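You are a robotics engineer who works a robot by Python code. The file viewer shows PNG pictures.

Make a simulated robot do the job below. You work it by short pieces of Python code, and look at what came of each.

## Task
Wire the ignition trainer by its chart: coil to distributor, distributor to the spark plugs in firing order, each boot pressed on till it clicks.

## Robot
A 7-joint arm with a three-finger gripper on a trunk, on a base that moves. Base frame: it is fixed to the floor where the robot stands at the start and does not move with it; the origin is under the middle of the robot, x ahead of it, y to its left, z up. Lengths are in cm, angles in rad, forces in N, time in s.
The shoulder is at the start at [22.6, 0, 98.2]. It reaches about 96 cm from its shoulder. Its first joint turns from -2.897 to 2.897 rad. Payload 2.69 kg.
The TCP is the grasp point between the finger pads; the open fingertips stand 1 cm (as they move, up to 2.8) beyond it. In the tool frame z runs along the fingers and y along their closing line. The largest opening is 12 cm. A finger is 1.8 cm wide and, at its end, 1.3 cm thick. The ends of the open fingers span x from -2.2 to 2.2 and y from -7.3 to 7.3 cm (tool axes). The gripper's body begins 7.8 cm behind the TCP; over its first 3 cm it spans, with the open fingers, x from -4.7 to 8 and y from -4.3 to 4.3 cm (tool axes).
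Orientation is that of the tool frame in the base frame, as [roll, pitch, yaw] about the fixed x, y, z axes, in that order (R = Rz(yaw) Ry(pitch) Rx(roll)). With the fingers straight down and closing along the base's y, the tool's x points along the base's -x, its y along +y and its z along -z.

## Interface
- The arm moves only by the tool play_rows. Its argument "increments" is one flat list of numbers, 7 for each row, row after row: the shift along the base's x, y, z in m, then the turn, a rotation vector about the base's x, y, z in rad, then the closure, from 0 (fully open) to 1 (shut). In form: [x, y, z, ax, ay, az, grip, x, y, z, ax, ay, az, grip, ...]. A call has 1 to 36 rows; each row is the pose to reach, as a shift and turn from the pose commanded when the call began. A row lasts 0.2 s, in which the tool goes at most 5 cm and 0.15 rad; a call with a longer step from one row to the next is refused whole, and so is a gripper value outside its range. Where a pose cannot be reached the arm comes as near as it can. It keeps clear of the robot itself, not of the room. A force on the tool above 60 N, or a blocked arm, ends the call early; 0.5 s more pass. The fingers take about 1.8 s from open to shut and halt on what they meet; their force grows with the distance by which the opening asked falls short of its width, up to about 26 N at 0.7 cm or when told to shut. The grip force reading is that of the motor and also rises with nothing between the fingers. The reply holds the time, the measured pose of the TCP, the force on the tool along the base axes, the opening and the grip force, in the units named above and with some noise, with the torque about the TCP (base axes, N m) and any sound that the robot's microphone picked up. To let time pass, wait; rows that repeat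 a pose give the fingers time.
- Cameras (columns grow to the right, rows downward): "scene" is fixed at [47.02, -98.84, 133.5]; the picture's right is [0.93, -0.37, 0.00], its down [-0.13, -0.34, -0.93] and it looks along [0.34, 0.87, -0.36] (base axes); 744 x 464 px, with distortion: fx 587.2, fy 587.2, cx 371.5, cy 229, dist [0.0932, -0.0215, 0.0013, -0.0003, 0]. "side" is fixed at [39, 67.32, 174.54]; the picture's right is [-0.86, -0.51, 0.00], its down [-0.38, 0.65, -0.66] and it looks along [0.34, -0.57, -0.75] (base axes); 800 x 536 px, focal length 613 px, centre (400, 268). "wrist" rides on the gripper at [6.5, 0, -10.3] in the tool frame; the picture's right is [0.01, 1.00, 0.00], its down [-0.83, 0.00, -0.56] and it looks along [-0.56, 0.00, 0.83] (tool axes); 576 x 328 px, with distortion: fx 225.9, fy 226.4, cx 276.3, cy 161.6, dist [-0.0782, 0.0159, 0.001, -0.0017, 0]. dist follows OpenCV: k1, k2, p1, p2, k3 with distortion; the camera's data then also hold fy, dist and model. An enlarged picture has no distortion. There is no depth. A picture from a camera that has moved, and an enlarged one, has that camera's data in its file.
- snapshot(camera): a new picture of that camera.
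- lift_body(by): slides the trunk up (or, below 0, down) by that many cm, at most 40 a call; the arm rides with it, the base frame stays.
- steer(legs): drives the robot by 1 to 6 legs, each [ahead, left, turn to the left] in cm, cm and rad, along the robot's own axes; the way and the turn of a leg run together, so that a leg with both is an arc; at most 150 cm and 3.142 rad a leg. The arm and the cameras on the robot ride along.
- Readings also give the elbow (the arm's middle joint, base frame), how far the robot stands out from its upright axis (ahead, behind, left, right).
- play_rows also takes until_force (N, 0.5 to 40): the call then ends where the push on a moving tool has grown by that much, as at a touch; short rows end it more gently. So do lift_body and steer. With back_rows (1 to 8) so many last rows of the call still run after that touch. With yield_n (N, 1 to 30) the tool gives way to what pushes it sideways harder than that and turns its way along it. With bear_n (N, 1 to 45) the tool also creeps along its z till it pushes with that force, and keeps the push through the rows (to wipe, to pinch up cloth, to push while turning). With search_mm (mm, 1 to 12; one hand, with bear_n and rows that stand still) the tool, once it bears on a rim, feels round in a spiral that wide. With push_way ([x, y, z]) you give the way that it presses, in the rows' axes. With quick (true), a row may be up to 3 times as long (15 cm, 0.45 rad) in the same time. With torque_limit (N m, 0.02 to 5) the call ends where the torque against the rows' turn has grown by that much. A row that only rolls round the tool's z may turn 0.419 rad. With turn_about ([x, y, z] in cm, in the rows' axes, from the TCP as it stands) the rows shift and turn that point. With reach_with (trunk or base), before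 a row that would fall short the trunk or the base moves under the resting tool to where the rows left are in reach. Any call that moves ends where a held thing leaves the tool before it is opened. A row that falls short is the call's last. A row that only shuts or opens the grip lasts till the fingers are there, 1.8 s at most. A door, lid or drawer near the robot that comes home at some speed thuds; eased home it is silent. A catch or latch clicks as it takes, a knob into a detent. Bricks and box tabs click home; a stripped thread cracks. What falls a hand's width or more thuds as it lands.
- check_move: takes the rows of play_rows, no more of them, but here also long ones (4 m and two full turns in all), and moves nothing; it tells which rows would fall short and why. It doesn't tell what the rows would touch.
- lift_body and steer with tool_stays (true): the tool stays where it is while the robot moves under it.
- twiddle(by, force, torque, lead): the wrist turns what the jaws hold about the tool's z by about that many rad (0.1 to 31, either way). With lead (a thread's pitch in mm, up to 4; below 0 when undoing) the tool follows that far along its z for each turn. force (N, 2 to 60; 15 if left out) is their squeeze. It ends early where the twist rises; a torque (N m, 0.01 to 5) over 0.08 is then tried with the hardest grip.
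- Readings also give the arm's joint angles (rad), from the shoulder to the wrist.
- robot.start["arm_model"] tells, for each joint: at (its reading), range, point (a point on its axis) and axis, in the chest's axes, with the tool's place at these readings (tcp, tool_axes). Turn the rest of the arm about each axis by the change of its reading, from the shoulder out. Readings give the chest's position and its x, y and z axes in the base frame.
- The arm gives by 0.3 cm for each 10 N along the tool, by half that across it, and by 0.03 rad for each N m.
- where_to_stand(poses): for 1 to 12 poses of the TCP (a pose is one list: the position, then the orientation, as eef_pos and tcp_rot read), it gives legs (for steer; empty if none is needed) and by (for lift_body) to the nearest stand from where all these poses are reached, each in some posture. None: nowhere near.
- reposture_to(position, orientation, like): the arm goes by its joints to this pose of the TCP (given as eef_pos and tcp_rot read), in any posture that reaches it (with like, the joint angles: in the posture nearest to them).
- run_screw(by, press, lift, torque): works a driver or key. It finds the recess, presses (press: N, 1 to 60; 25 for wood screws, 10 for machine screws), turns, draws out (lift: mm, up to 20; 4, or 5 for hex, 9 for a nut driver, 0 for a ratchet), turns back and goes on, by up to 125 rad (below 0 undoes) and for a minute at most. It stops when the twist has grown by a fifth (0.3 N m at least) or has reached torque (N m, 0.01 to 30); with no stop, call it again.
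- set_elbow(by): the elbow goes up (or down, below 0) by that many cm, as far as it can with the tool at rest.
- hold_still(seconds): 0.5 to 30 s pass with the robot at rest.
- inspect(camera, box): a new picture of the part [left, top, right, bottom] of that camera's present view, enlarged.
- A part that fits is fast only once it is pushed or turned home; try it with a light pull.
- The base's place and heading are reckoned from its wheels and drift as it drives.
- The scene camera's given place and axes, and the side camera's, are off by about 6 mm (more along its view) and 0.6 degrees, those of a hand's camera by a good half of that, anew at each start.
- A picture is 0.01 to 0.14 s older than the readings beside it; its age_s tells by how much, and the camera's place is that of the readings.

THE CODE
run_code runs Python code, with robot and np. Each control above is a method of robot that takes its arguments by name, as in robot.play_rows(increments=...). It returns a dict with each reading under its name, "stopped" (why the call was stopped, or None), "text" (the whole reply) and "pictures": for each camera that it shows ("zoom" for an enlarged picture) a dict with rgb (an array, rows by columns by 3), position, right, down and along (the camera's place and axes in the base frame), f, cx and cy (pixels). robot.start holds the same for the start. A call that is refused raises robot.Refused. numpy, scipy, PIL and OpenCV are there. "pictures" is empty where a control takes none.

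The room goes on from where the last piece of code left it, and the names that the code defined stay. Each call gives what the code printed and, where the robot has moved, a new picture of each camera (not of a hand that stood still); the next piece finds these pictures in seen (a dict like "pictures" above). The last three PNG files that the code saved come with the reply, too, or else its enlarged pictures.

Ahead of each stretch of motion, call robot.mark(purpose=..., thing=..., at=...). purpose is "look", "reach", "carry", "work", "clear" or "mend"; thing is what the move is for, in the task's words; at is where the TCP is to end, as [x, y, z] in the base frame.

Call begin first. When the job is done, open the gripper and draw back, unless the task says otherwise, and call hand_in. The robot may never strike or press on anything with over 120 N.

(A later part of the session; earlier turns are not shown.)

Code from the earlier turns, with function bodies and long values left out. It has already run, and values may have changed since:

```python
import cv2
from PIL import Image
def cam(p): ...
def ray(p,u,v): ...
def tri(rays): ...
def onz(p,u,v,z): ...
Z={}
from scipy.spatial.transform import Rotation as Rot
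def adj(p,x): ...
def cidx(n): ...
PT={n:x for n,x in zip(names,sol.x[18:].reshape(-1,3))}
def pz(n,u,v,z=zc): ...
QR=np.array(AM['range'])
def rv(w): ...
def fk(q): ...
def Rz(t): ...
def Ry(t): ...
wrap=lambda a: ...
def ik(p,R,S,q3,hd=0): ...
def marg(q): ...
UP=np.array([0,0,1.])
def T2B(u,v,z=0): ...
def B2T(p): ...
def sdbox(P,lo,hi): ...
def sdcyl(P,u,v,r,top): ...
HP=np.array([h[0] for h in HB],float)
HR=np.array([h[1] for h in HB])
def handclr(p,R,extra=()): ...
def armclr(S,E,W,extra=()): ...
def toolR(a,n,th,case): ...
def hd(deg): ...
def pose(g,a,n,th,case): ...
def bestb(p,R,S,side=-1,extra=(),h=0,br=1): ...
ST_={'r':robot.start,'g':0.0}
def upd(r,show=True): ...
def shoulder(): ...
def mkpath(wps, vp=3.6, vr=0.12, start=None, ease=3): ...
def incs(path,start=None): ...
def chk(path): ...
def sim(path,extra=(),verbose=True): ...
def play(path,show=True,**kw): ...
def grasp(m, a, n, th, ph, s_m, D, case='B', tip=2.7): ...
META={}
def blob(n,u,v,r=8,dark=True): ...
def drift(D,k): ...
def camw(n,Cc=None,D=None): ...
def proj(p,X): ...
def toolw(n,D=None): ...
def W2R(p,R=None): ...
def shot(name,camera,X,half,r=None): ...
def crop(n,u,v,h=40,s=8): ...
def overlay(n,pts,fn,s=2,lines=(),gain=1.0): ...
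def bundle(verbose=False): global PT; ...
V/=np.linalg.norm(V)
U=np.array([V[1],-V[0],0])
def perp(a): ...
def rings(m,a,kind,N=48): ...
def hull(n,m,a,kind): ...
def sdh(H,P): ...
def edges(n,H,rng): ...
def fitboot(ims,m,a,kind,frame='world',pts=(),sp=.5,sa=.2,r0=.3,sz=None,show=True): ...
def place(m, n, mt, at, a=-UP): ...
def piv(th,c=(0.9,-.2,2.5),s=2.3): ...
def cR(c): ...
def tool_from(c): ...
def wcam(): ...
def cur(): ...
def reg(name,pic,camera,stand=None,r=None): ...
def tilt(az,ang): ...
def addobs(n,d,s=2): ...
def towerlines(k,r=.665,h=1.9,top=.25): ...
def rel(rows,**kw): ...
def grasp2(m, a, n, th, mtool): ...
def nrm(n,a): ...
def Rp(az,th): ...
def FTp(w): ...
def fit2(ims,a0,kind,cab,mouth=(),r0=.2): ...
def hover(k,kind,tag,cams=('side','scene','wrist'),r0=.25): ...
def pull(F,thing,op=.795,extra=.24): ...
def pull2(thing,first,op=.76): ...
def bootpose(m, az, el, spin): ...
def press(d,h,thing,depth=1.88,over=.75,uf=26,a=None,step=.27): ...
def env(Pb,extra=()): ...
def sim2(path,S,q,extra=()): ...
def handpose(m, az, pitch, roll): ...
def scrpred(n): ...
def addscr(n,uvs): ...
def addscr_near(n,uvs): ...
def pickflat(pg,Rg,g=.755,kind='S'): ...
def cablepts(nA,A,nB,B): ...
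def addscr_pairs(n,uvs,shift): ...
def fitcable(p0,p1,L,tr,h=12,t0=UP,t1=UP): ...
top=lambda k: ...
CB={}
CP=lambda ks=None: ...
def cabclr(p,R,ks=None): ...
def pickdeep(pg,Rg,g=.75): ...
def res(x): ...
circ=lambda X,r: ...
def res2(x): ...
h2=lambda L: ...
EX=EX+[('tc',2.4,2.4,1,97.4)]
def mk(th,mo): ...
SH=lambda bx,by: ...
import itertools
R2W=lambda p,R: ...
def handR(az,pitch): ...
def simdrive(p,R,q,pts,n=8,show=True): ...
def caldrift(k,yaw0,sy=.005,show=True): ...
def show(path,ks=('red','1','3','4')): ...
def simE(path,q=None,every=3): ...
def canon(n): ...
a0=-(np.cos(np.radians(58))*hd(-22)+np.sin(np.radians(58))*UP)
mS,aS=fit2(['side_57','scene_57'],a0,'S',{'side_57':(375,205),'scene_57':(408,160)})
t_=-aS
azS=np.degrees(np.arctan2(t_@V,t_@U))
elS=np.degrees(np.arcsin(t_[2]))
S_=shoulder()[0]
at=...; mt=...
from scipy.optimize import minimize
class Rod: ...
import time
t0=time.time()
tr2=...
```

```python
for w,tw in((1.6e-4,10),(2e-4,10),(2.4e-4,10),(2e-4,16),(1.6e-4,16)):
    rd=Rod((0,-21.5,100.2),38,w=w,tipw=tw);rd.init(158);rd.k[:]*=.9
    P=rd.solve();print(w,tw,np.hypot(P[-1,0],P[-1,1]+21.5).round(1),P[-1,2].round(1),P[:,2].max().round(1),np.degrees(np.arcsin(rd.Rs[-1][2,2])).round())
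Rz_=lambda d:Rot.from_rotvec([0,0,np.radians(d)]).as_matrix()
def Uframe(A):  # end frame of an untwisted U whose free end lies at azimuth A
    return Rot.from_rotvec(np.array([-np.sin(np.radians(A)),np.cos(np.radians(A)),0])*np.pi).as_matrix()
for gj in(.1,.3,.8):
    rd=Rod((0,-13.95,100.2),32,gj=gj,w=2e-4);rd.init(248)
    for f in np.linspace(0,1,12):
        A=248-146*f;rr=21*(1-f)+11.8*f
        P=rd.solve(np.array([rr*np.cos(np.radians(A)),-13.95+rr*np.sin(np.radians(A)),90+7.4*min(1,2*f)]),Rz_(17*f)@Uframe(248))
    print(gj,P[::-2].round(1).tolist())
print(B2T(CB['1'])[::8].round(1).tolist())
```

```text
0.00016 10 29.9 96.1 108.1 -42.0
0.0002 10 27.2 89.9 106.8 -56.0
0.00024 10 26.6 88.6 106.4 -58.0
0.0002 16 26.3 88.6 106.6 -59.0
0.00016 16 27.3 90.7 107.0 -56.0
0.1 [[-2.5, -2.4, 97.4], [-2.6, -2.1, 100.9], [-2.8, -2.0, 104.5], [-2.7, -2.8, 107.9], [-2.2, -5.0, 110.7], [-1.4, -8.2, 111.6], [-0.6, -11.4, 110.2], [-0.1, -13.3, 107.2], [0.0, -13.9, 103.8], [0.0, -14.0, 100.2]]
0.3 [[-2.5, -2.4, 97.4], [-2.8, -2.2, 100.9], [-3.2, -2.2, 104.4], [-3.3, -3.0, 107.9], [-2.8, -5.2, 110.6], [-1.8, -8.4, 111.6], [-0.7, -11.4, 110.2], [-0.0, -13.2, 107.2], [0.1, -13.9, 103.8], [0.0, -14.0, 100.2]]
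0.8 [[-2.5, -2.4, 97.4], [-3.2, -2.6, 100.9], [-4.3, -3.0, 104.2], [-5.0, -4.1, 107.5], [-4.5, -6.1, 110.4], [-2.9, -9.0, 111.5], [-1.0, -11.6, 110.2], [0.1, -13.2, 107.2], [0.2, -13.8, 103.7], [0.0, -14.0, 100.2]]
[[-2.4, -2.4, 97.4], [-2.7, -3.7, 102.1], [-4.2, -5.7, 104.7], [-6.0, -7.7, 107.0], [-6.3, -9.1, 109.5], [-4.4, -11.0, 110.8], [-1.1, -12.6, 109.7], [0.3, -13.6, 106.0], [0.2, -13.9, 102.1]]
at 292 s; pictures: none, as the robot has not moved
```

```python
TM=np.array([U,V,UP])
def dense(P,r,st=.5):
    s_=np.r_[0,np.cumsum(np.linalg.norm(np.diff(P,axis=0),axis=1))];t_=np.arange(0,s_[-1],st);return np.c_[np.stack([np.interp(t_,s_,P[:,i]) for i in range(3)],1),np.full(len(t_),r)]
OBSA=np.concatenate([dense(B2T(CB[k]),.6) for k in('red','1','3','4')]+[dense(np.array([[u,v,92.],[u,v,t]]),1.) for u,v,t in((0,-13.95,100),(0,-29,100),(0,-36.5,100),(0,0,98.5),(-2.4,-2.4,97),(2.4,2.4,97))])
HS=np.r_[np.c_[HP,HR],[[x,y,z,.8] for x in(-1.3,1.3) for y in(1.8,) for z in(-2,0,2)],[[0,-1.8,z,.8] for z in(-2,0,2)],[[5,0,-12,1.5],[0,0,-10,2.4],[0,2,-10,2.4],[0,-2,-10,2.4]]]
def runrod(path,pg_,Rg_,gj=1.0,fn='a.png',every=4):
    rd=Rod((0,-21.5,100.2),38,gj=gj,w=2.2e-4,tipw=8);rd.init(158);rd.k*=.9
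    def endpose(p_,R_):
        p_,R_=R2W(p_,R_);return B2T(p_+R_@(mt-at*3.25)),TM@R_,B2T(p_)
    e0,R0,_=endpose(pg_,Rg_);rd.solve();a_=R0@at;z_=rd.Rs[-1][:,2];c_=np.cross(z_,a_);Rend=Rot.from_rotvec(c_/np.linalg.norm(c_)*np.arccos(z_@a_)).as_matrix()@rd.Rs[-1];Rrel=R0.T@Rend
    out=[];prev=(pg_,Rg_)
    for p_,R_,g in path:
        dr=Rot.from_matrix(R_@prev[1].T).as_rotvec()
        for f in(1/3,2/3,1):
            e,Rt,pt=endpose(prev[0]+(p_-prev[0])*f,rv(dr*f)@prev[1]);sph=np.c_[pt+HS[:,:3]@Rt.T,HS[:,3]]
            P=rd.solve(e,Rt@Rrel,OBSA,sph)
        prev=(p_,R_);out.append((P.copy(),sph,(np.linalg.norm(P[:-2,None]-sph[None,:,:3],axis=2)-sph[None,:,3]).min(),np.degrees(rd.k[:,2].sum())))
    print('cable-hand',[round(float(o[2]),1) for o in out]);print('twist',[int(o[3]) for o in out][::3])
    idx=np.linspace(0,len(out)-1,8).round().astype(int);tiles=[]
    for i in idx:
        P,sph=out[i][:2];col=[]
        for pr in(lambda X:np.c_[130-X[:,1]*-1*-1*5-60,150-X[:,0]*5-20],lambda X:np.c_[70-X[:,1]*5,260-(X[:,2]-86)*5],lambda X:np.c_[160+X[:,0]*5,260-(X[:,2]-86)*5]):
            im=np.full((280,280,3),255,np.uint8)
            for (x,y),r_ in zip(pr(sph),sph[:,3]):cv2.circle(im,(int(x),int(y)),int(r_*5),(150,210,150),1)
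            for (x,y) in pr(OBSA):cv2.circle(im,(int(x),int(y)),1,(120,120,120),-1)
            cv2.polylines(im,[pr(P).astype(np.int32)],False,(0,0,255),2);cv2.circle(im,tuple(pr(P)[-1].astype(int).tolist()),4,(255,0,0),-1);cv2.rectangle(im,(0,0),(279,279),(0,0,0),1);cv2.putText(im,str(i),(4,16),0,.5,(0,0,0));col.append(im)
        tiles.append(np.concatenate(col,0))
    Image.fromarray(np.concatenate(tiles,1)).save(fn);return out
mt,at=mk(33,(-2.32,0,3.5))
pgS,RgS=bootpose(mS,azS,elS,70)
def PW(W):return [(*place(T2B(*m_),hd(n_),mt,at,tilt(*t_)),1) for m_,t_,n_ in W]
TdT=B2T(PT['Td'])
W1=[((-23,-13,91),(0,22),66),((-17,-22,101),(15,15),70),((-9,-31,111),(50,15),76),((1,-31,115),(95,15),88),((8,-21,115),(150,14),104),((8.5,-8,109),(200,10),120),((5.5,-4,100.5),(230,4),123),((TdT[0],TdT[1],97),(0,0),123)]
path=mkpath(PW(W1),start=(pgS,RgS));t0=time.time();out=runrod(path,pgS,RgS);print(time.time()-t0,out[-1][0][::2].round(1).tolist())
```

```text
cable-hand [2.4, 2.4, 2.4, 2.5, 2.5, 2.5, 2.6, 2.5, 2.5, 2.5, 2.3, 2.3, 2.2, 2.3, 2.3, 2.2, 2.2, 0.3, -0.0, -0.1, -0.1, -0.1, 0.2, 0.1, 0.0, 0.1, 0.1]
twist [-6, -3, 33, 87, 115, 132, -90, -141, -143]
55.05845880508423 [[0.0, -21.5, 100.2], [1.3, -20.0, 103.8], [4.1, -17.2, 104.9], [7.3, -14.5, 104.5], [10.4, -11.6, 104.3], [12.0, -8.0, 105.5], [10.6, -4.3, 106.8], [7.0, -2.3, 106.6], [3.7, -2.0, 104.2], [2.4, -2.4, 100.2]]
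at 292 s; pictures: none, as the robot has not moved
```

```python
import os
im=Image.open('a.png');print(im.size,os.getcwd());im.resize((1600,600)).save('b.png')
```

```text
(2240, 840) /workdir/runs/start0
at 292 s; pictures: b.png
```

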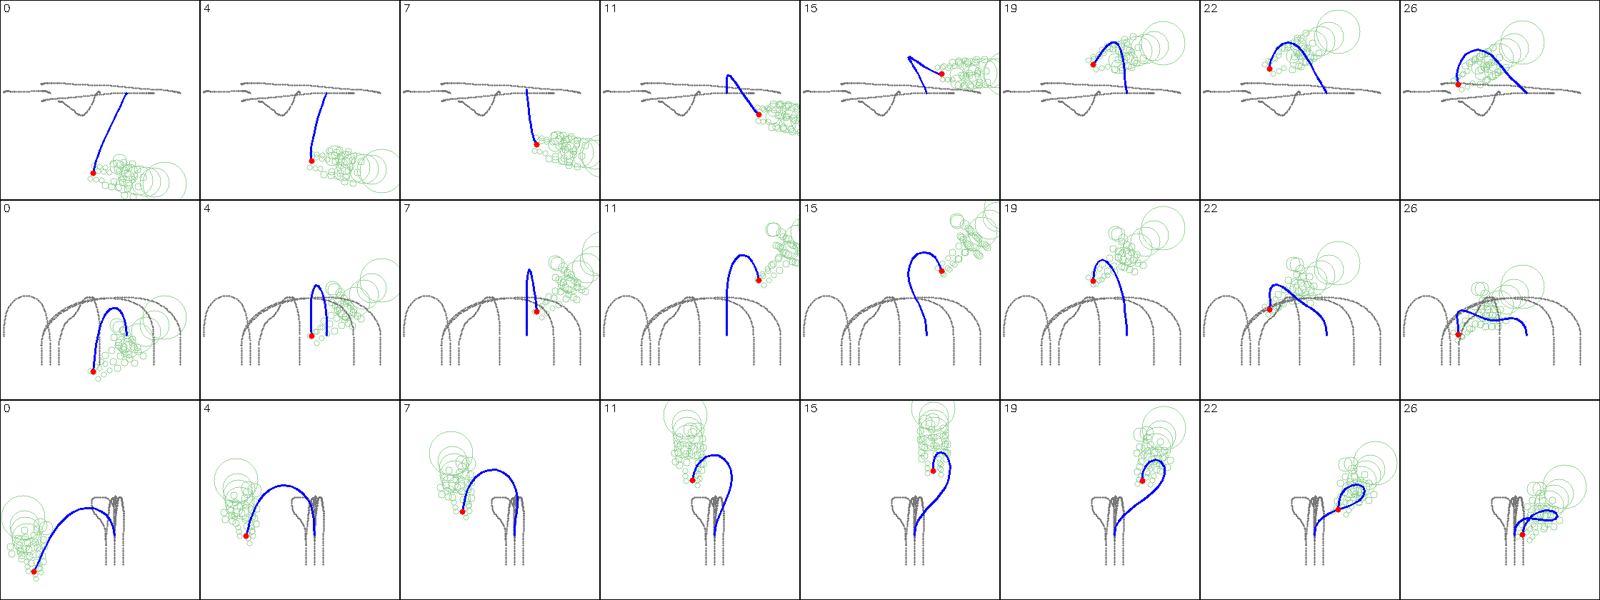

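```python
EX=[e for e in EX if e[0]!='b2']+[('b2',0,-21.5,.9,100.2)]
def fing(pw_,Rw_,w=2.0):
    # least gap of the finger links to the rigid boots on the cap
    pts=np.array([[x,sy*(w/2+y),z] for sy,xs in((1,(-1.9,-.7,.7,1.9)),(-1,(-.6,.6))) for x in xs for y,z in((.3,2.5),(1,2.5),(1,1),(1.1,-1),(1.3,-2.2),(1.6,-4))]);P=B2T(pw_+pts@Rw_.T)
    return [round(float((np.minimum(sdcyl(P,u,v,1,t-.65),sdcyl(P,u,v,.5,t))).min()-.3),1) for u,v,t in((2.4,2.4,97.35),(0,0,98.75),(-2.4,-2.4,97.35))]
for th in(30,40,50):
  mt,at=mk(th,(-1.9,0,3.2))
  for az in(-125,-135,-145,-155):
    pw_,Rw_=R2W(*place(PT['Td']-UP*1.87,hd(az),mt,at));best=[]
    for sx,sy in itertools.product((50,56,62,70,78),(55,62,70,77)):
        b=bestb(pw_,Rw_,np.array([sx,sy,102.44]),-1,EX)
        if b is not None:best.append((round(float(b[0]),2),sx,sy))
    best.sort(reverse=True)
    print(th,az,handclr(pw_,Rw_,EX),fing(pw_,Rw_),[cabclr(pw_,Rw_,[k]) for k in('4','red')],best[:7])
print()
for th in(12,20,30):
  mt,at=mk(th,(-2.55,0,3.1))
  for az in(40,45,50):
    o_=[]
    for dz in(-1.87,.4):
        pw_,Rw_=R2W(*place(PT['Td']+UP*dz,hd(az),mt,at));o_+=[handclr(pw_,Rw_,EX),fing(pw_,Rw_),[cabclr(pw_,Rw_,[k]) for k in('1','3','4')]]
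    b=bestb(*W2R(pw_,Rw_),S_,-1,EX);print(th,az,o_,None if b is None else round(b[0],2))
```

```text
30 -125 (np.float64(0.2), 'tc') [-0.6, 0.0, 1.5] [-0.1, 0.9] [(0.27, 78, 77), (0.27, 78, 70), (0.27, 70, 77), (0.27, 62, 77), (0.27, 56, 77), (0.27, 56, 70), (0.27, 50, 77)]
30 -135 (np.float64(0.1), 'chart') [0.0, 0.1, 1.5] [0.1, 0.9] [(0.09, 78, 77), (0.09, 78, 70), (0.09, 78, 62), (0.09, 70, 77), (0.09, 70, 70), (0.09, 70, 62), (0.09, 62, 77)]
30 -145 (np.float64(-2.1), 'chart') [0.7, 0.1, 1.7] [0.6, 0.8] [(-0.05, 78, 77), (-0.05, 78, 70), (-0.05, 78, 62), (-0.05, 70, 77), (-0.05, 70, 70), (-0.05, 70, 62), (-0.05, 62, 77)]
30 -155 (np.float64(-3.8), 'chart') [1.1, -0.1, 2.0] [1.2, 0.7] [(-0.17, 78, 77), (-0.17, 78, 70), (-0.17, 78, 62), (-0.17, 70, 77), (-0.17, 70, 70), (-0.17, 70, 62), (-0.17, 62, 70)]
40 -125 (np.float64(0.7), 'tc') [-0.2, 0.0, 1.0] [-0.2, 0.5] [(0.4, 78, 77), (0.4, 56, 77), (0.37, 62, 77), (0.35, 70, 77), (0.32, 50, 70), (0.3, 78, 70), (0.29, 62, 70)]
40 -135 (np.float64(0.8), 'tc') [0.0, 0.1, 1.0] [-0.6, 0.8] [(0.33, 62, 77), (0.33, 50, 70), (0.32, 78, 77), (0.32, 70, 77), (0.25, 56, 70), (0.24, 62, 70), (0.23, 78, 70)]
40 -145 (np.float64(1.2), 'tc') [0.6, 0.1, 1.1] [-0.4, 1.0] [(0.2, 78, 77), (0.2, 70, 77), (0.2, 70, 70), (0.2, 62, 77), (0.2, 62, 70), (0.2, 56, 70), (0.2, 50, 62)]
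40 -155 (np.float64(0.3), 'chart') [1.1, -0.1, 1.3] [0.2, 0.8] [(0.11, 78, 77), (0.11, 78, 70), (0.11, 70, 77), (0.11, 70, 70), (0.11, 62, 70), (0.11, 56, 62), (0.1, 50, 55)]
50 -125 (np.float64(1.5), 'tc') [0.5, 0.0, 0.7] [-0.4, -0.2] [(0.42, 56, 77), (0.39, 70, 77), (0.38, 62, 77), (0.37, 78, 77), (0.34, 50, 70), (0.31, 78, 70), (0.31, 56, 70)]
50 -135 (np.float64(1.5), 'tc') [0.5, 0.2, 0.5] [-0.4, 0.4] [(0.37, 62, 77), (0.32, 78, 77), (0.32, 70, 77), (0.28, 56, 70), (0.25, 62, 70), (0.24, 78, 70), (0.24, 70, 70)]
50 -145 (np.float64(1.6), 'tc') [0.7, 0.0, 0.4] [-1.0, 0.6] [(0.31, 78, 77), (0.29, 70, 77), (0.27, 56, 70), (0.23, 78, 70), (0.22, 62, 70), (0.2, 50, 62), (0.18, 70, 70)]
50 -155 (np.float64(1.9), 'tc') [1.1, -0.0, 0.7] [-1.0, 0.7] [(0.3, 70, 77), (0.27, 78, 77), (0.21, 62, 70), (0.17, 70, 70), (0.16, 78, 70), (0.15, 56, 62), (0.12, 78, 62)]

12 40 [(np.float64(0.8), 't1'), [2.3, 0.1, -0.1], [-0.4, 3.7, 3.0], (np.float64(2.0), 'b1'), [2.9, 0.2, 1.6], [-1.1, 3.0, 2.7]] 0.23
12 45 [(np.float64(1.1), 't1'), [2.4, 0.1, 0.1], [-0.0, 3.2, 3.1], (np.float64(1.2), 'b1'), [3.0, 0.2, 1.7], [-1.1, 2.3, 2.8]] 0.29
12 50 [(np.float64(0.5), 'b1'), [2.6, 0.1, 0.4], [0.6, 2.7, 3.3], (np.float64(0.6), 'b1'), [3.2, 0.3, 1.8], [-0.6, 1.6, 3.0]] 0.36
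20 40 [(np.float64(0.8), 't1'), [1.9, 0.1, 0.3], [-2.0, 1.6, 2.6], (np.float64(2.1), 'b1'), [2.7, 0.2, 2.0], [-1.3, 1.5, 2.3]] 0.26
20 45 [(np.float64(1.0), 't1'), [2.0, 0.1, 0.4], [-1.5, 1.1, 2.8], (np.float64(1.5), 'b1'), [2.8, 0.2, 2.1], [-1.4, 0.9, 2.5]] 0.32
20 50 [(np.float64(0.4), 'b1'), [2.1, 0.1, 0.6], [-0.7, 0.6, 2.9], (np.float64(0.7), 'b1'), [3.0, 0.2, 2.2], [-1.5, 0.2, 2.6]] 0.38
30 40 [(np.float64(1.4), 't1'), [1.4, 0.1, 0.8], [-0.4, -0.7, 2.2], (np.float64(2.6), 'b1'), [2.4, 0.3, 2.6], [-1.2, 0.8, 1.9]] 0.33
30 45 [(np.float64(1.4), 't1'), [1.5, 0.1, 0.8], [-0.3, -1.2, 2.2], (np.float64(1.7), 'b1'), [2.5, 0.2, 2.7], [-0.8, 0.5, 2.0]] 0.38
30 50 [(np.float64(0.4), 'b1'), [1.6, 0.1, 1.0], [-0.8, -1.7, 1.6], (np.float64(0.8), 'b1'), [2.6, 0.2, 2.6], [-0.8, 0.3, 1.8]] 0.43
at 292 s; pictures: none, as the robot has not moved
```

```python
def mkA(th,sc=.1,f=-.55):
    t=np.radians(th);a_=np.array([np.cos(t),0,np.sin(t)]);n_=np.array([-np.sin(t),0,np.cos(t)]);return np.array([2.2,0,2.77])+sc*a_-f*n_,a_
def sols(p_,R_,step=.15):
    S,h=shoulder();o=[]
    for q3 in -np.arange(.3,2.56,step):
        for q,E in ik(p_,R_,S,q3,h):
            if q[5]>0 and marg(q)>-.2:o.append(np.r_[q,marg(q),E,armclr(S+[1.3,.6,0],E+[1.5,.7,0],p_-23.5*R_[:,2]+[1.5,1,0],EX)[0]])
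    return np.array(o).round(2)
mt,at=mkA(36);print(mt,at)
for sp in(60,70,80):
    p_,R_=bootpose(mS,azS,elS,sp);print(sp,handclr(*R2W(p_,R_),EX));print(sols(p_,R_))
p_,R_=place(PT['Td']-UP*1.87,hd(125),mt,at);pw_,Rw_=R2W(p_,R_);print(handclr(pw_,Rw_,EX),fing(pw_,Rw_),[cabclr(pw_,Rw_,[k]) for k in('1','3','4','red')]);print(sols(p_,R_))
```

```text
[1.95761981 0.         3.27373787] [0.80901699 0.         0.58778525]
60 (np.float64(4.3), 'table')
[[  1.17   0.56  -0.6    2.45  -1.27   2.16  -3.01  -0.15  48.44 -27.84  73.54   0.2 ]
 [  1.31   0.62  -0.75   2.45  -1.25   2.06  -3.04  -0.05  46.47 -30.36  74.73   1.5 ]
 [  1.44   0.71  -0.9    2.45  -1.23   1.95  -3.08  -0.08  44.08 -33.3   76.67   3.2 ]
 [  1.57   0.85  -1.05   2.45  -1.19   1.8    3.14  -0.14  41.13 -36.75  79.92   5.5 ]
 [  1.69   1.05  -1.2    2.45  -1.12   1.59   3.05  -0.05  37.54 -40.57  85.58   9.  ]
 [  1.79   1.35  -1.35   2.45  -0.99   1.32   2.89   0.11  33.79 -43.74  95.23  12.9 ]
 [  1.84   1.75  -1.5    2.45  -0.72   1.01   2.6    0.12  31.78 -43.54 109.09  15.4 ]
 [  1.84   2.16  -1.65   2.45  -0.29   0.81   2.15   0.01  33.31 -38.54 122.15  15.4 ]]
70 (np.float64(3.9), 'table')
[[  1.14   0.55  -0.6    2.35  -1.19   2.17  -3.12  -0.16  48.96 -27.31  73.38  -1.4 ]
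 [  1.27   0.61  -0.75   2.35  -1.18   2.08   3.12  -0.12  47.18 -29.77  74.49  -0.3 ]
 [  1.4    0.7   -0.9    2.35  -1.15   1.98   3.07  -0.07  45.06 -32.63  76.27   1.2 ]
 [  1.52   0.82  -1.05   2.35  -1.11   1.84   3.    -0.    42.51 -35.97  79.19   3.3 ]
 [  1.63   1.    -1.2    2.35  -1.05   1.67   2.91   0.09  39.51 -39.73  84.08   6.3 ]
 [  1.71   1.26  -1.35   2.35  -0.93   1.44   2.76   0.21  36.42 -43.19  92.09  10.2 ]
 [  1.76   1.59  -1.5    2.35  -0.73   1.19   2.52   0.21  34.47 -44.55 103.52  13.8 ]
 [  1.76   1.95  -1.65   2.35  -0.42   1.     2.19   0.21  35.01 -42.18 115.5   14.  ]
 [  1.71   2.24  -1.8    2.35  -0.1    0.92   1.84  -0.08  37.42 -37.53 124.19  14.  ]]
80 (np.float64(2.8), 'table')
[[  1.09   0.55  -0.6    2.26  -1.12   2.19   3.06  -0.19  49.77 -26.83  73.38  -2.5 ]
 [  1.22   0.61  -0.75   2.26  -1.1    2.11   3.01  -0.11  48.18 -29.26  74.44  -1.9 ]
 [  1.34   0.69  -0.9    2.26  -1.08   2.02   2.95  -0.01  46.32 -32.08  76.12  -0.7 ]
 [  1.46   0.81  -1.05   2.26  -1.04   1.9    2.88   0.11  44.13 -35.35  78.81   1.1 ]
 [  1.56   0.97  -1.2    2.26  -0.98   1.74   2.78   0.22  41.63 -39.02  83.17   3.8 ]
 [  1.64   1.2   -1.35   2.26  -0.88   1.55   2.64   0.31  39.12 -42.57  90.06   7.5 ]
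 [  1.68   1.49  -1.5    2.26  -0.71   1.34   2.43   0.31  37.46 -44.66  99.74  11.4 ]
 [  1.68   1.8   -1.65   2.26  -0.47   1.16   2.16   0.31  37.6  -43.88 110.45  12.5 ]
 [  1.63   2.08  -1.8    2.26  -0.21   1.07   1.86   0.09  39.39 -40.63 119.28  12.5 ]
 [  1.55   2.29  -1.95   2.26   0.02   1.05   1.61  -0.12  41.77 -36.61 125.14  12.5 ]]
(np.float64(3.3), 'b1') [1.9, 0.6, 1.3] [1.6, 4.5, 2.1, 1.7]
[[  0.36   1.31  -0.75   1.06  -1.16   2.16   1.82  -0.15  72.26 -19.47  95.73  -1.4 ]
 [  0.42   1.37  -0.9    1.06  -1.05   2.09   1.78  -0.08  71.99 -21.13  97.46  -0.4 ]
 [  0.47   1.44  -1.05   1.06  -0.93   2.02   1.73  -0.01  71.67 -22.54  99.5    0.7 ]
 [  0.51   1.52  -1.2    1.06  -0.81   1.95   1.66   0.06  71.33 -23.61 101.81   2.  ]
 [  0.53   1.6   -1.35   1.06  -0.68   1.89   1.6    0.11  70.97 -24.29 104.32   3.3 ]
 [  0.54   1.69  -1.5    1.06  -0.55   1.84   1.52   0.17  70.61 -24.52 106.94   4.6 ]
 [  0.54   1.78  -1.65   1.06  -0.42   1.8    1.44   0.21  70.25 -24.29 109.54   5.8 ]
 [  0.53   1.86  -1.8    1.06  -0.29   1.77   1.36   0.24  69.93 -23.62 112.     6.1 ]
 [  0.5    1.94  -1.95   1.06  -0.17   1.75   1.28   0.22  69.64 -22.59 114.25   6.1 ]
 [  0.47   2.01  -2.1    1.06  -0.05   1.74   1.2    0.15  69.4  -21.28 116.21   6.1 ]
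 [  0.42   2.07  -2.25   1.06   0.07   1.74   1.12   0.09  69.21 -19.76 117.86   6.1 ]
 [  0.36   2.12  -2.4    1.06   0.18   1.75   1.05   0.04  69.06 -18.11 119.21   6.1 ]
 [  0.3    2.17  -2.55   1.06   0.28   1.77   0.98  -0.    68.96 -16.38 120.26   6.1 ]]
at 292 s; pictures: none, as the robot has not moved
```

```python
def bestq7(p_,R_,S,lo=-3,hi=-.5):
    b=None
    for q3 in -np.arange(.3,2.56,.08):
        for q,E in ik(p_,R_,S,q3,shoulder()[1]):
            if q[5]>0 and lo<q[6]<hi:
                c=armclr(S+[1.3,.6,0],E+[1.5,.7,0],p_-23.5*R_[:,2]+[1.5,1,0],EX)[0];sc=min(marg(q),c/15)
                if b is None or sc>b[0]:b=(round(float(sc),2),round(float(q[6]),1),int(E[2]))
    return b
for back in(0,6,11,16):
  for th in(36,45,54):
    mt,at=mkA(th);print(back,th,[(sp,bestq7(*bootpose(mS,azS,elS,sp),S_-[back,0,0])) for sp in(-20,0,20,40,55)])
for th in(36,45,54):
  mt,at=mkA(th)
  for az in(120,130,140):
    p_,R_=place(PT['Td']-UP*1.87,hd(az),mt,at);pw_,Rw_=R2W(p_,R_);print(th,az,handclr(pw_,Rw_,EX),fing(pw_,Rw_),[cabclr(pw_,Rw_,[k]) for k in('1','3','4','red')],[bestq7(p_,R_,S_+[dx,0,0],0,3) for dx in(0,3,6)])
```

```text
0 36 [(-20, (-0.24, -1.2, 112)), (0, (-0.29, -1.8, 96)), (20, (-0.22, -2.4, 107)), (40, (-0.07, -3.0, 97)), (55, (-0.03, -3.0, 75))]
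0 45 [(-20, (-0.13, -1.3, 110)), (0, (-0.17, -1.8, 105)), (20, (-0.12, -2.4, 108)), (40, (-0.0, -2.7, 82)), (55, (0.05, -2.9, 80))]
0 54 [(-20, (-0.03, -1.5, 118)), (0, (-0.05, -1.8, 100)), (20, (-0.02, -2.5, 117)), (40, (0.07, -2.6, 88)), (55, (0.09, -2.9, 85))]
6 36 [(-20, (-0.08, -1.4, 106)), (0, (-0.13, -1.8, 118)), (20, (-0.07, -2.5, 118)), (40, (0.08, -2.9, 95)), (55, None)]
6 45 [(-20, (0.03, -1.4, 108)), (0, (-0.01, -1.9, 113)), (20, (0.04, -2.5, 117)), (40, (0.16, -2.8, 86)), (55, (0.01, -3.0, 80))]
6 54 [(-20, (0.14, -1.5, 106)), (0, (0.11, -2.0, 118)), (20, (0.15, -2.5, 114)), (40, (0.22, -2.8, 96)), (55, (0.02, -3.0, 87))]
11 36 [(-20, (0.05, -1.4, 119)), (0, (0.01, -2.0, 90)), (20, (0.07, -2.5, 117)), (40, (0.13, -2.9, 81)), (55, None)]
11 45 [(-20, (0.17, -1.5, 110)), (0, (0.13, -2.0, 113)), (20, (0.18, -2.5, 109)), (40, (0.17, -2.8, 86)), (55, None)]
11 54 [(-20, (0.23, -1.6, 115)), (0, (0.26, -2.0, 110)), (20, (0.3, -2.4, 103)), (40, (0.2, -2.8, 92)), (55, None)]
16 36 [(-20, (0.2, -1.5, 112)), (0, (0.16, -2.1, 94)), (20, (0.22, -2.5, 89)), (40, (0.07, -2.9, 87)), (55, None)]
16 45 [(-20, (0.32, -1.6, 112)), (0, (0.28, -2.0, 108)), (20, (0.33, -2.5, 112)), (40, (0.11, -2.9, 85)), (55, None)]
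16 54 [(-20, (0.32, -1.7, 111)), (0, (0.41, -2.1, 107)), (20, (0.46, -2.5, 106)), (40, (0.12, -2.9, 93)), (55, None)]
36 120 (np.float64(2.7), 'b1') [2.0, 0.4, 1.3] [1.6, 4.0, 1.5, 1.5] [(0.32, 1.4, 111), (0.36, 1.6, 109), (0.38, 1.6, 110)]
36 130 (np.float64(3.4), 'chart') [1.7, 0.7, 1.3] [1.7, 4.7, 2.4, 1.8] [(0.17, 1.2, 114), (0.24, 1.3, 113), (0.28, 1.4, 111)]
36 140 (np.float64(1.2), 'chart') [1.5, 1.1, 1.3] [1.8, 5.0, 2.4, 2.1] [(-0.0, 1.0, 114), (0.11, 1.0, 117), (0.15, 1.1, 116)]
45 120 (np.float64(3.0), 'b1') [1.7, -0.1, 1.0] [1.4, 2.6, -0.4, 1.2] [(0.33, 1.6, 110), (0.37, 1.7, 109), (0.39, 1.7, 108)]
45 130 (np.float64(4.1), 'b1') [1.4, 0.3, 0.8] [1.3, 3.4, 0.7, 1.6] [(0.23, 1.3, 114), (0.28, 1.4, 112), (0.32, 1.5, 112)]
45 140 (np.float64(4.0), 'chart') [1.2, 0.7, 0.7] [1.4, 4.2, 1.1, 1.9] [(0.13, 1.1, 116), (0.18, 1.2, 115), (0.22, 1.3, 113)]
54 120 (np.float64(3.7), 'b1') [1.3, -0.5, 0.9] [1.3, 1.2, -0.4, 1.2] [(0.34, 1.7, 111), (0.36, 1.8, 110), (0.38, 1.8, 110)]
54 130 (np.float64(4.5), 'dist') [1.1, -0.0, 0.4] [1.1, 1.9, -0.4, 1.5] [(0.26, 1.4, 114), (0.28, 1.6, 111), (0.31, 1.6, 112)]
54 140 (np.float64(4.8), 'dist') [1.0, 0.5, 0.2] [1.0, 2.5, -0.2, 1.8] [(0.19, 1.2, 114), (0.24, 1.3, 114), (0.26, 1.4, 114)]
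at 292 s; pictures: none, as the robot has not moved
```

```python
def hp(m_,az,pitch,roll):
    # hand azimuth, pitch down, roll of the tail side (0 = up, + = to the right); world pose in the robot frame
    z=np.cos(np.radians(pitch))*hd(az)-np.sin(np.radians(pitch))*UP;up=np.sin(np.radians(pitch))*hd(az)+np.cos(np.radians(pitch))*UP
    t=rv(z*np.radians(roll))@up;x=-t*np.sign(at[0]);R=np.stack([x,np.cross(z,x),z],1);return W2R(T2B(*m_)-R@mt,R)
def solve2(s,p1,R1,obs,sph,it=3):
    for i in range(it):
        x0=s.k.ravel().copy();P0=s.P.copy()
        lo=.045
        o=minimize(s.cost,x0,args=(p1,R1,obs[np.linalg.norm(obs[:,None,:3]-P0[None],axis=2).min(1)<6] if (np.linalg.norm(obs[:,None,:3]-P0[None],axis=2).min()<6) else None,sph),jac=True,method='L-BFGS-B',bounds=list(zip(x0-lo,x0+lo)),options=dict(maxiter=60))
        k=o.x.reshape(-1,3);P,_=s.fk(k);d=np.linalg.norm(P-P0,axis=1).max()
        if d>.55:k=x0.reshape(-1,3)+(k-x0.reshape(-1,3))*.55/d
        s.k=k;s.P,s.Rs=s.fk(k)
        if d<.15:break
    return s.P
def runrod(path,pg_,Rg_,gj=1.0,fn='a.png',sub=4,it=5,coll=True):
    rd=Rod((0,-21.5,100.2),38,gj=gj,w=2.2e-4,tipw=8);rd.init(158);rd.k*=.9
    def endpose(p_,R_):
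        p_,R_=R2W(p_,R_);return B2T(p_+R_@(mt-at*3.25)),TM@R_,B2T(p_)
    e0,R0,_=endpose(pg_,Rg_);rd.solve();a_=R0@at;z_=rd.Rs[-1][:,2];c_=np.cross(z_,a_);Rend=Rot.from_rotvec(c_/np.linalg.norm(c_)*np.arccos(z_@a_)).as_matrix()@rd.Rs[-1];Rrel=R0.T@Rend;rd.solve(e0,Rend)
    out=[];prev=(pg_,Rg_);OB=OBSA.copy();OB[:,3]=np.maximum(OB[:,3],.9)
    if not coll:OB=OB[OBSA[:,3]>.9]
    for p_,R_,g in path:
        dr=Rot.from_matrix(R_@prev[1].T).as_rotvec()
        for f in np.arange(1,sub+1)/sub:
            e,Rt,pt=endpose(prev[0]+(p_-prev[0])*f,rv(dr*f)@prev[1]);sph=np.c_[pt+HS[:,:3]@Rt.T,HS[:,3]]
            P=solve2(rd,e,Rt@Rrel,OB,sph,it)
        prev=(p_,R_);out.append((P.copy(),sph,(np.linalg.norm(P[:-2,None]-sph[None,:,:3],axis=2)-sph[None,:,3]).min(),np.degrees(rd.k[:,2].sum()),np.linalg.norm(P[-1]-e)))
    print('cable-hand',[round(float(o[2]),1) for o in out]);print('twist',[int(o[3]) for o in out][::3],'end err',max(o[4] for o in out).round(1))
    idx=np.linspace(len(out)*.15,len(out)-1,10).round().astype(int);tiles=[]
    for i in idx:
        P,sph=out[i][:2];col=[]
        for pr in(lambda X:np.c_[70-X[:,1]*5,130-X[:,0]*5],lambda X:np.c_[70-X[:,1]*5,260-(X[:,2]-86)*5],lambda X:np.c_[160+X[:,0]*5,260-(X[:,2]-86)*5]):
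            im=np.full((280,280,3),255,np.uint8)
            for (x,y),r_ in zip(pr(sph),sph[:,3]):cv2.circle(im,(int(x),int(y)),int(r_*5),(150,210,150),1)
            for (x,y) in pr(OBSA):cv2.circle(im,(int(x),int(y)),1,(120,120,120),-1)
            cv2.polylines(im,[pr(P).astype(np.int32)],False,(0,0,255),2);cv2.circle(im,tuple(pr(P)[-1].astype(int).tolist()),4,(255,0,0),-1);cv2.rectangle(im,(0,0),(279,279),(0,0,0),1);cv2.putText(im,str(i),(4,16),0,.5,(0,0,0));col.append(im)
        tiles.append(np.concatenate(col,0))
    Image.fromarray(np.concatenate(tiles[:5],1)).save('a.png');Image.fromarray(np.concatenate(tiles[5:],1)).save('b.png');return out
mt,at=mkA(37)
pgS,RgS=bootpose(mS,azS,elS,10)
WA=[((-23.5,-11.5,92),12,58,15),((-23,-9,103),35,50,55),((-20,-5,113),60,42,110),((-11,-3,116),78,38,150),((-1,-2.5,116),92,36,190),((7,-3.5,115),106,34,245),((9,-5.5,110),118,34,305),((7,-5.5,103),123,36,345),((4.3,-4,98.5),124,37,358),((TdT[0],TdT[1],96.8),124,37,360)]
path=mkpath([(*hp(*w),1) for w in WA],start=(pgS,RgS),vr=.14);print(len(path));show(path)
t0=time.time();out=runrod(path,pgS,RgS,sub=3,it=3);print(time.time()-t0,out[-1][0][::2].round(1).tolist())
```

```text
42
[18.5, 18.1, 17.6, 16.3, 14.6, 13.7, 13.1, 12.6, 12.1, 11.6, 11.1, 10.6, 9.5, 8.0, 6.4, 5.4, 4.8, 4.9, 4.3, 4.1, 4.2, 3.9, 3.8, 3.9, 4.2, 4.3, 4.4, 4.4, 4.3, 4.1, 3.9, 3.6, 3.2, 2.8, 2.2, 1.7, 1.4, 1.6, 2.2, 1.1, 0.1, -0.2]
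[(6.8, 'ta'), (8.5, 'ta'), (11.3, 'ta'), (14.5, 'ta'), (17.3, 'ta'), (19.4, 'ta'), (21.0, 'ta'), (22.6, 'ta'), (24.2, 'ta'), (25.6, 'b1'), (25.5, 'b1'), (25.0, 'b1'), (24.0, 'b1'), (22.6, 'b1'), (21.1, 'b1'), (19.8, 'b1'), (18.5, 'b1'), (17.5, 'b1'), (16.8, 'b1'), (16.3, 'b1'), (16.0, 'b1'), (15.8, 'b1'), (15.7, 'b1'), (15.7, 'b1'), (15.7, 'b1'), (15.3, 'ch'), (13.7, 'ch'), (12.1, 'ch'), (10.6, 'ch'), (9.2, 'ch'), (8.0, 'ch'), (7.1, 'ch'), (6.4, 'ch'), (5.9, 'ch'), (5.3, 'ch'), (4.9, 'ch'), (4.7, 'ch'), (4.6, 'ch'), (4.9, 'ch'), (4.4, 'b1'), (4.1, 'b1'), (4.1, 'b1')]
cable-hand [2.5, 2.5, 2.5, 2.6, 2.6, 2.6, 2.6, 2.6, 2.5, 2.5, 2.4, 2.3, 2.2, 2.1, 2.0, 1.9, 1.4, 1.2, 1.3, 1.1, 1.2, 1.4, 1.8, 2.3, 2.6, 2.7, 2.7, 2.7, 2.7, 2.7, 2.7, 2.6, 2.6, 2.5, 2.5, 2.5, 2.5, 2.4, 2.4, 2.4, 2.3, 2.2]
twist [-5, 0, -1, -6, -4, -2, -3, -3, -2, 3, 9, 19, 37, 70] end err 0.1
26.864887237548828 [[0.0, -21.5, 100.2], [-0.4, -21.2, 104.4], [-1.0, -20.0, 108.4], [-0.9, -17.5, 111.8], [0.2, -14.0, 113.7], [1.8, -10.1, 113.6], [3.1, -6.7, 111.5], [3.6, -4.3, 108.1], [3.1, -2.9, 104.2], [2.5, -2.4, 100.0]]
at 292 s; pictures: a.png, b.png
```

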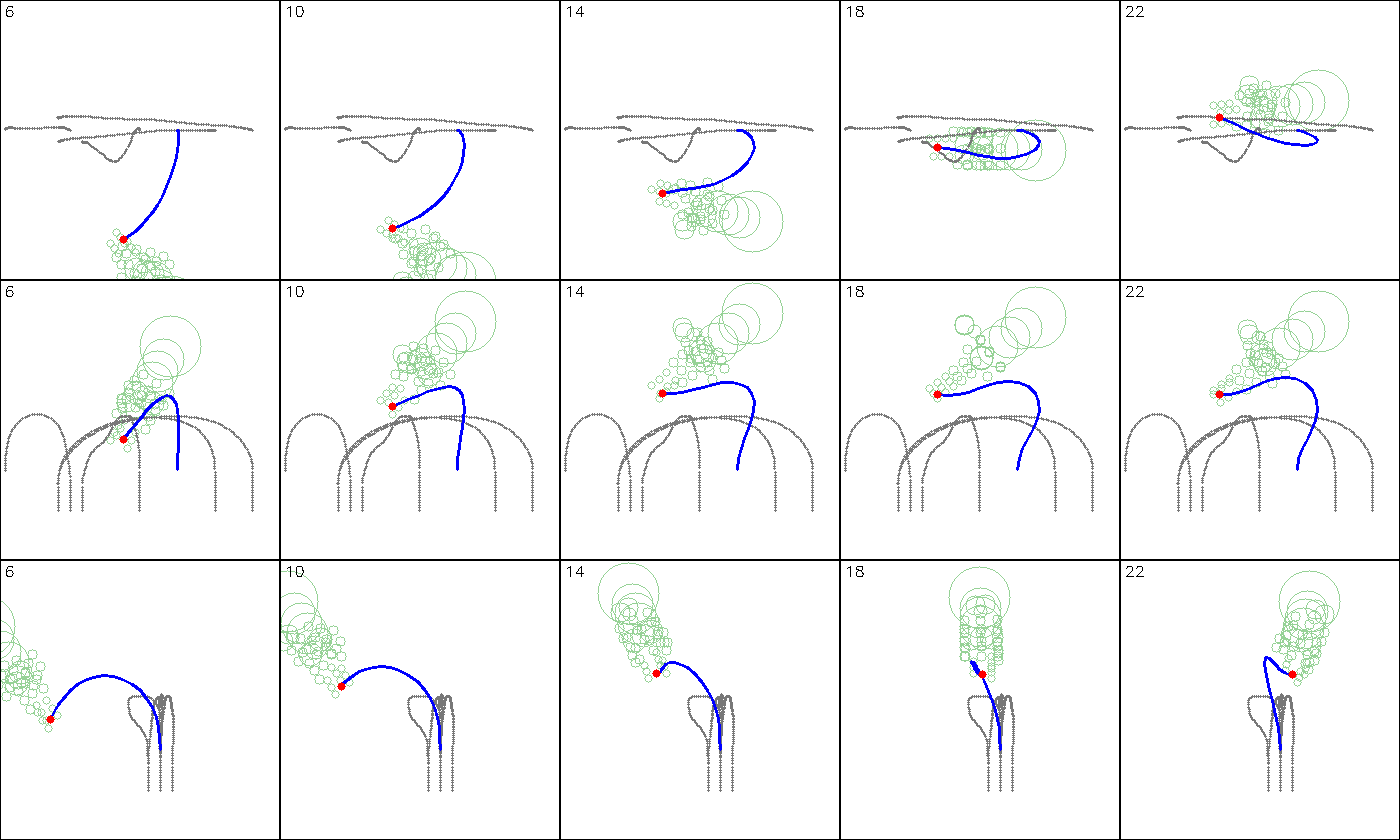

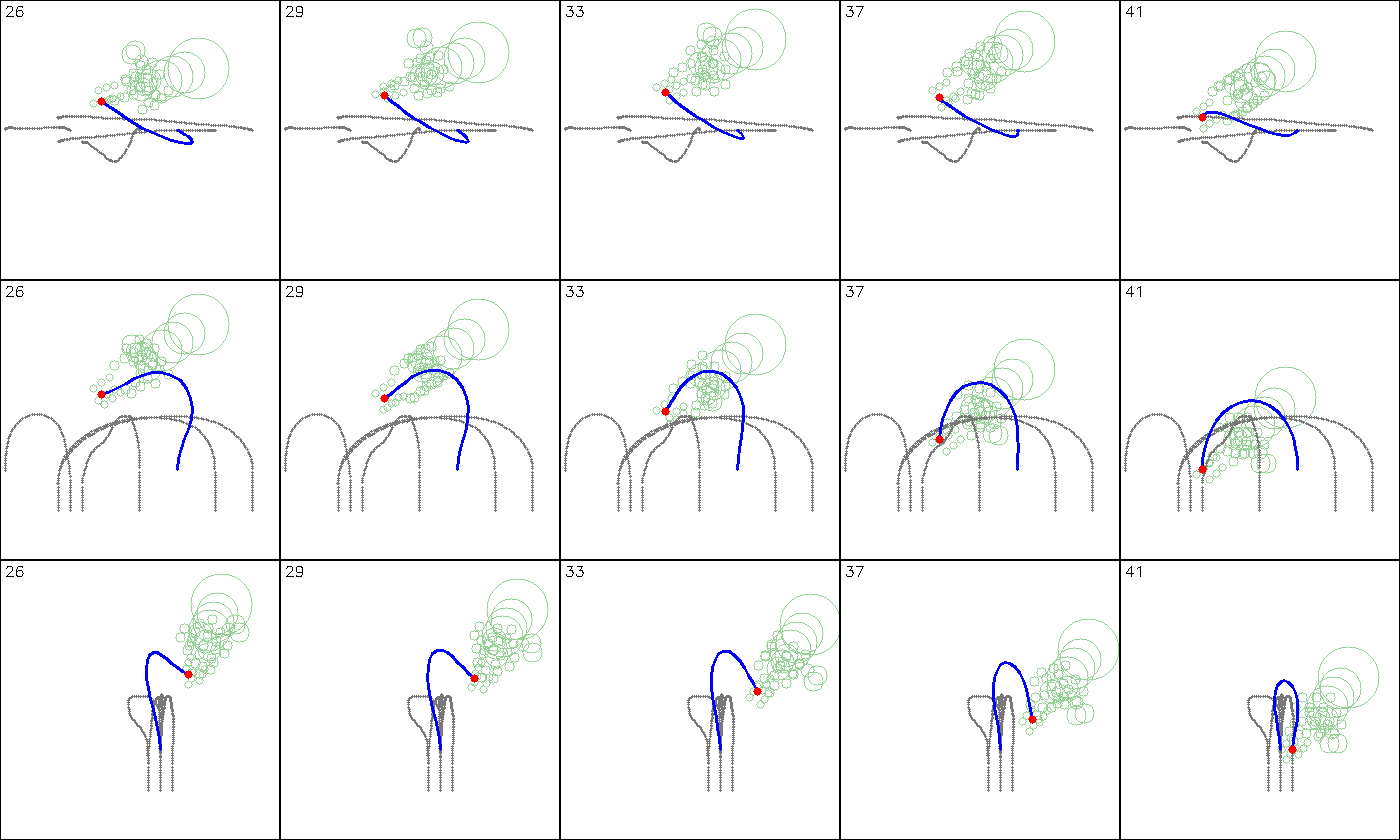

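```python
def simS(path,S,q,every=3,bias=0):
    h=shoulder()[1];o=[]
    for p_,R_,g in path:
        b=None
        for q3 in q[2]+np.linspace(-.15,.15,13):
            for qq,E in ik(p_,R_,S,q3,h):
                mm=np.minimum(qq-QR[:,0],QR[:,1]-qq);c=np.sum((qq-q)**2)+.3*np.sum(np.maximum(0,.45-mm)**2)+(10 if mm.min()<0 else 0)
                if b is None or c<b[0]:b=(c,qq,E)
        if b is None:print('unreach');continue
        q=b[1];o.append(np.r_[q,marg(q),b[2],armclr(S+[1.3,.6,0],b[2]+[1.5,.7,0],p_-23.5*R_[:,2]+[1.5,1,0],EX)[0]])
    o=np.array(o);print(np.r_[o[::every],o[-1:]].round(2));print('  min margin',o[:,7].min().round(2),'min clr',o[:,-1].min());return q
p,R=cur();q0=np.array(ST_['r']['joint angles']);BK=17.
p1=p-R[:,2]*4.5+UP*1.0-np.array([BK,0,0]);print(B2T(R2W(p1,R)[0]))
Sb=S_-[BK,0,0];g0=.73
ppre=pgS-RgS[:,2]*6
W0=[(*hp((-25,-19,97.5),22,30,125),g0),(*hp((-26,-15.5,95),12,45,65),g0),(ppre,RgS,g0)]
path0=mkpath(W0,start=(p1,R),vr=.14);q=simS(path0+[(pgS,RgS,g0)],Sb,q0)
FW=19.5
WA1=[((-23.3,-11.3,92),13,59,17),((-22,-8,103),38,50,65),((-19.5,-3.5,114.5),70,40,148)]
path1=mkpath([(*hp(*w),1) for w in WA1],start=(pgS,RgS),vr=.14);q=simS(path1,Sb,q)
p2,R2=path1[-1][0]+[FW,0,0],path1[-1][1];print(B2T(R2W(p2+R2@mt,R2)[0]))
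WA2=[((4.5,-5,115),92,36,205),((8,-4.5,113.5),108,34,260),((9,-5.5,109),119,35,312),((7.3,-6,102.5),123,36,348),((4.4,-4.6,98),124,37,358),((TdT[0],TdT[1],96.7),124,37,360)]
path2=mkpath([(*hp(*w),1) for w in WA2],start=(p2,R2),vr=.14);q=simS(path2,Sb+[FW,0,0],q);show(path2)
```

```text
[-22.5544906  -22.52538942 100.63366152]
[[  1.53   0.93  -0.97   2.22  -1.49   1.17  -0.31   0.35  25.03 -38.59  82.57  17.6 ]
 [  1.58   0.93  -0.97   2.3   -1.54   1.25  -0.55   0.27  23.6  -38.72  82.57  19.4 ]
 [  1.62   0.94  -0.97   2.39  -1.62   1.33  -0.83   0.17  22.46 -39.02  82.94  21.4 ]
 [  1.59   1.03  -0.97   2.44  -1.69   1.39  -1.09   0.13  23.17 -40.56  85.62  22.7 ]
 [  1.52   1.15  -0.97   2.47  -1.74   1.46  -1.31   0.09  25.76 -42.15  89.65  23.2 ]
 [  1.42   1.26  -0.97   2.46  -1.73   1.54  -1.57   0.1   29.13 -42.76  93.4   23.3 ]
 [  1.34   1.35  -1.     2.42  -1.67   1.6   -1.89   0.15  32.1  -42.63  96.39  22.6 ]
 [  1.28   1.48  -1.07   2.38  -1.61   1.58  -2.18   0.19  34.3  -42.38 100.91  22.9 ]
 [  1.21   1.39  -1.22   2.35  -1.8    1.58  -2.26   0.22  36.73 -40.98  97.32  17.6 ]
 [  1.21   1.39  -1.22   2.35  -1.8    1.58  -2.26   0.22  36.73 -40.98  97.32  17.6 ]]
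  min margin 0.09 min clr 17.6
[[  1.2    1.38  -1.2    2.35  -1.79   1.6   -2.26   0.22  37.02 -40.77  96.94  17.6 ]
 [  1.15   1.45  -1.     2.26  -1.62   1.61  -2.09   0.3   38.42 -40.45 100.11  19.4 ]
 [  1.1    1.45  -0.85   2.12  -1.43   1.58  -1.84   0.43  39.59 -39.82 100.47  18.6 ]
 [  1.05   1.5   -0.8    1.96  -1.27   1.55  -1.54   0.46  41.07 -38.98 102.43  18.4 ]
 [  0.99   1.58  -0.8    1.78  -1.1    1.57  -1.23   0.44  42.86 -37.6  105.37  19.  ]
 [  0.95   1.58  -0.8    1.7   -1.01   1.56  -0.98   0.45  44.03 -36.71 105.29  18.1 ]
 [  0.95   1.58  -0.8    1.7   -1.01   1.55  -0.97   0.45  44.07 -36.69 105.18  18.  ]]
  min margin 0.22 min clr 17.6
[ -0.21800777  -6.40770969 114.5       ]
[[  0.94   1.58  -0.8    1.68  -1.     1.56  -0.95   0.44  63.81 -36.49 105.22  11.7 ]
 [  0.88   1.64  -0.87   1.53  -0.89   1.61  -0.76   0.4   65.45 -34.78 107.18  13.7 ]
 [  0.79   1.68  -0.95   1.33  -0.77   1.68  -0.49   0.33  67.67 -32.24 108.37  14.4 ]
 [  0.71   1.75  -1.07   1.13  -0.63   1.76  -0.22   0.25  69.36 -29.41 110.7   14.7 ]
 [  0.6    1.84  -1.22   0.92  -0.52   1.87   0.06   0.13  71.01 -25.68 113.07  14.4 ]
 [  0.48   1.9   -1.4    0.71  -0.42   2.     0.34   0.    72.42 -21.61 114.64  14.4 ]
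 [  0.38   1.9   -1.5    0.55  -0.42   2.11   0.67  -0.11  73.72 -18.26 114.3   13.1 ]
 [  0.39   1.88  -1.57   0.61  -0.39   2.09   1.03  -0.09  73.85 -18.91 113.36  10.5 ]
 [  0.53   1.87  -1.67   0.95  -0.35   1.9    1.36   0.11  72.26 -23.55 112.67   7.6 ]
 [  0.62   1.87  -1.67   1.21  -0.34   1.73   1.47   0.28  70.72 -26.35 112.78   7.9 ]
 [  0.62   1.87  -1.67   1.21  -0.34   1.73   1.47   0.28  70.72 -26.35 112.78   7.9 ]]
  min margin -0.12 min clr 7.6
[2.6, 2.8, 2.9, 2.9, 2.9, 3.0, 3.1, 3.2, 3.3, 3.4, 3.6, 3.6, 3.7, 3.7, 3.7, 3.6, 3.5, 3.3, 3.1, 2.8, 2.4, 2.0, 1.9, 2.3, 2.7, 1.0, 0.1, -0.1]
[(15.7, 'b1'), (15.9, 'b1'), (16.2, 'b1'), (16.4, 'b1'), (16.1, 'b1'), (15.8, 'b1'), (15.5, 'b1'), (15.3, 'b1'), (15.1, 'b1'), (15.0, 'b1'), (14.9, 'b1'), (14.1, 'ch'), (12.6, 'ch'), (11.2, 'ch'), (9.9, 'ch'), (8.7, 'ch'), (7.6, 'ch'), (6.8, 'ch'), (6.2, 'ch'), (5.6, 'ch'), (5.1, 'ch'), (4.7, 'ch'), (4.4, 'ch'), (4.2, 'ch'), (4.5, 'ch'), (3.9, 'b1'), (3.9, 'b1'), (4.0, 'b1')]
at 292 s; pictures: none, as the robot has not moved
```

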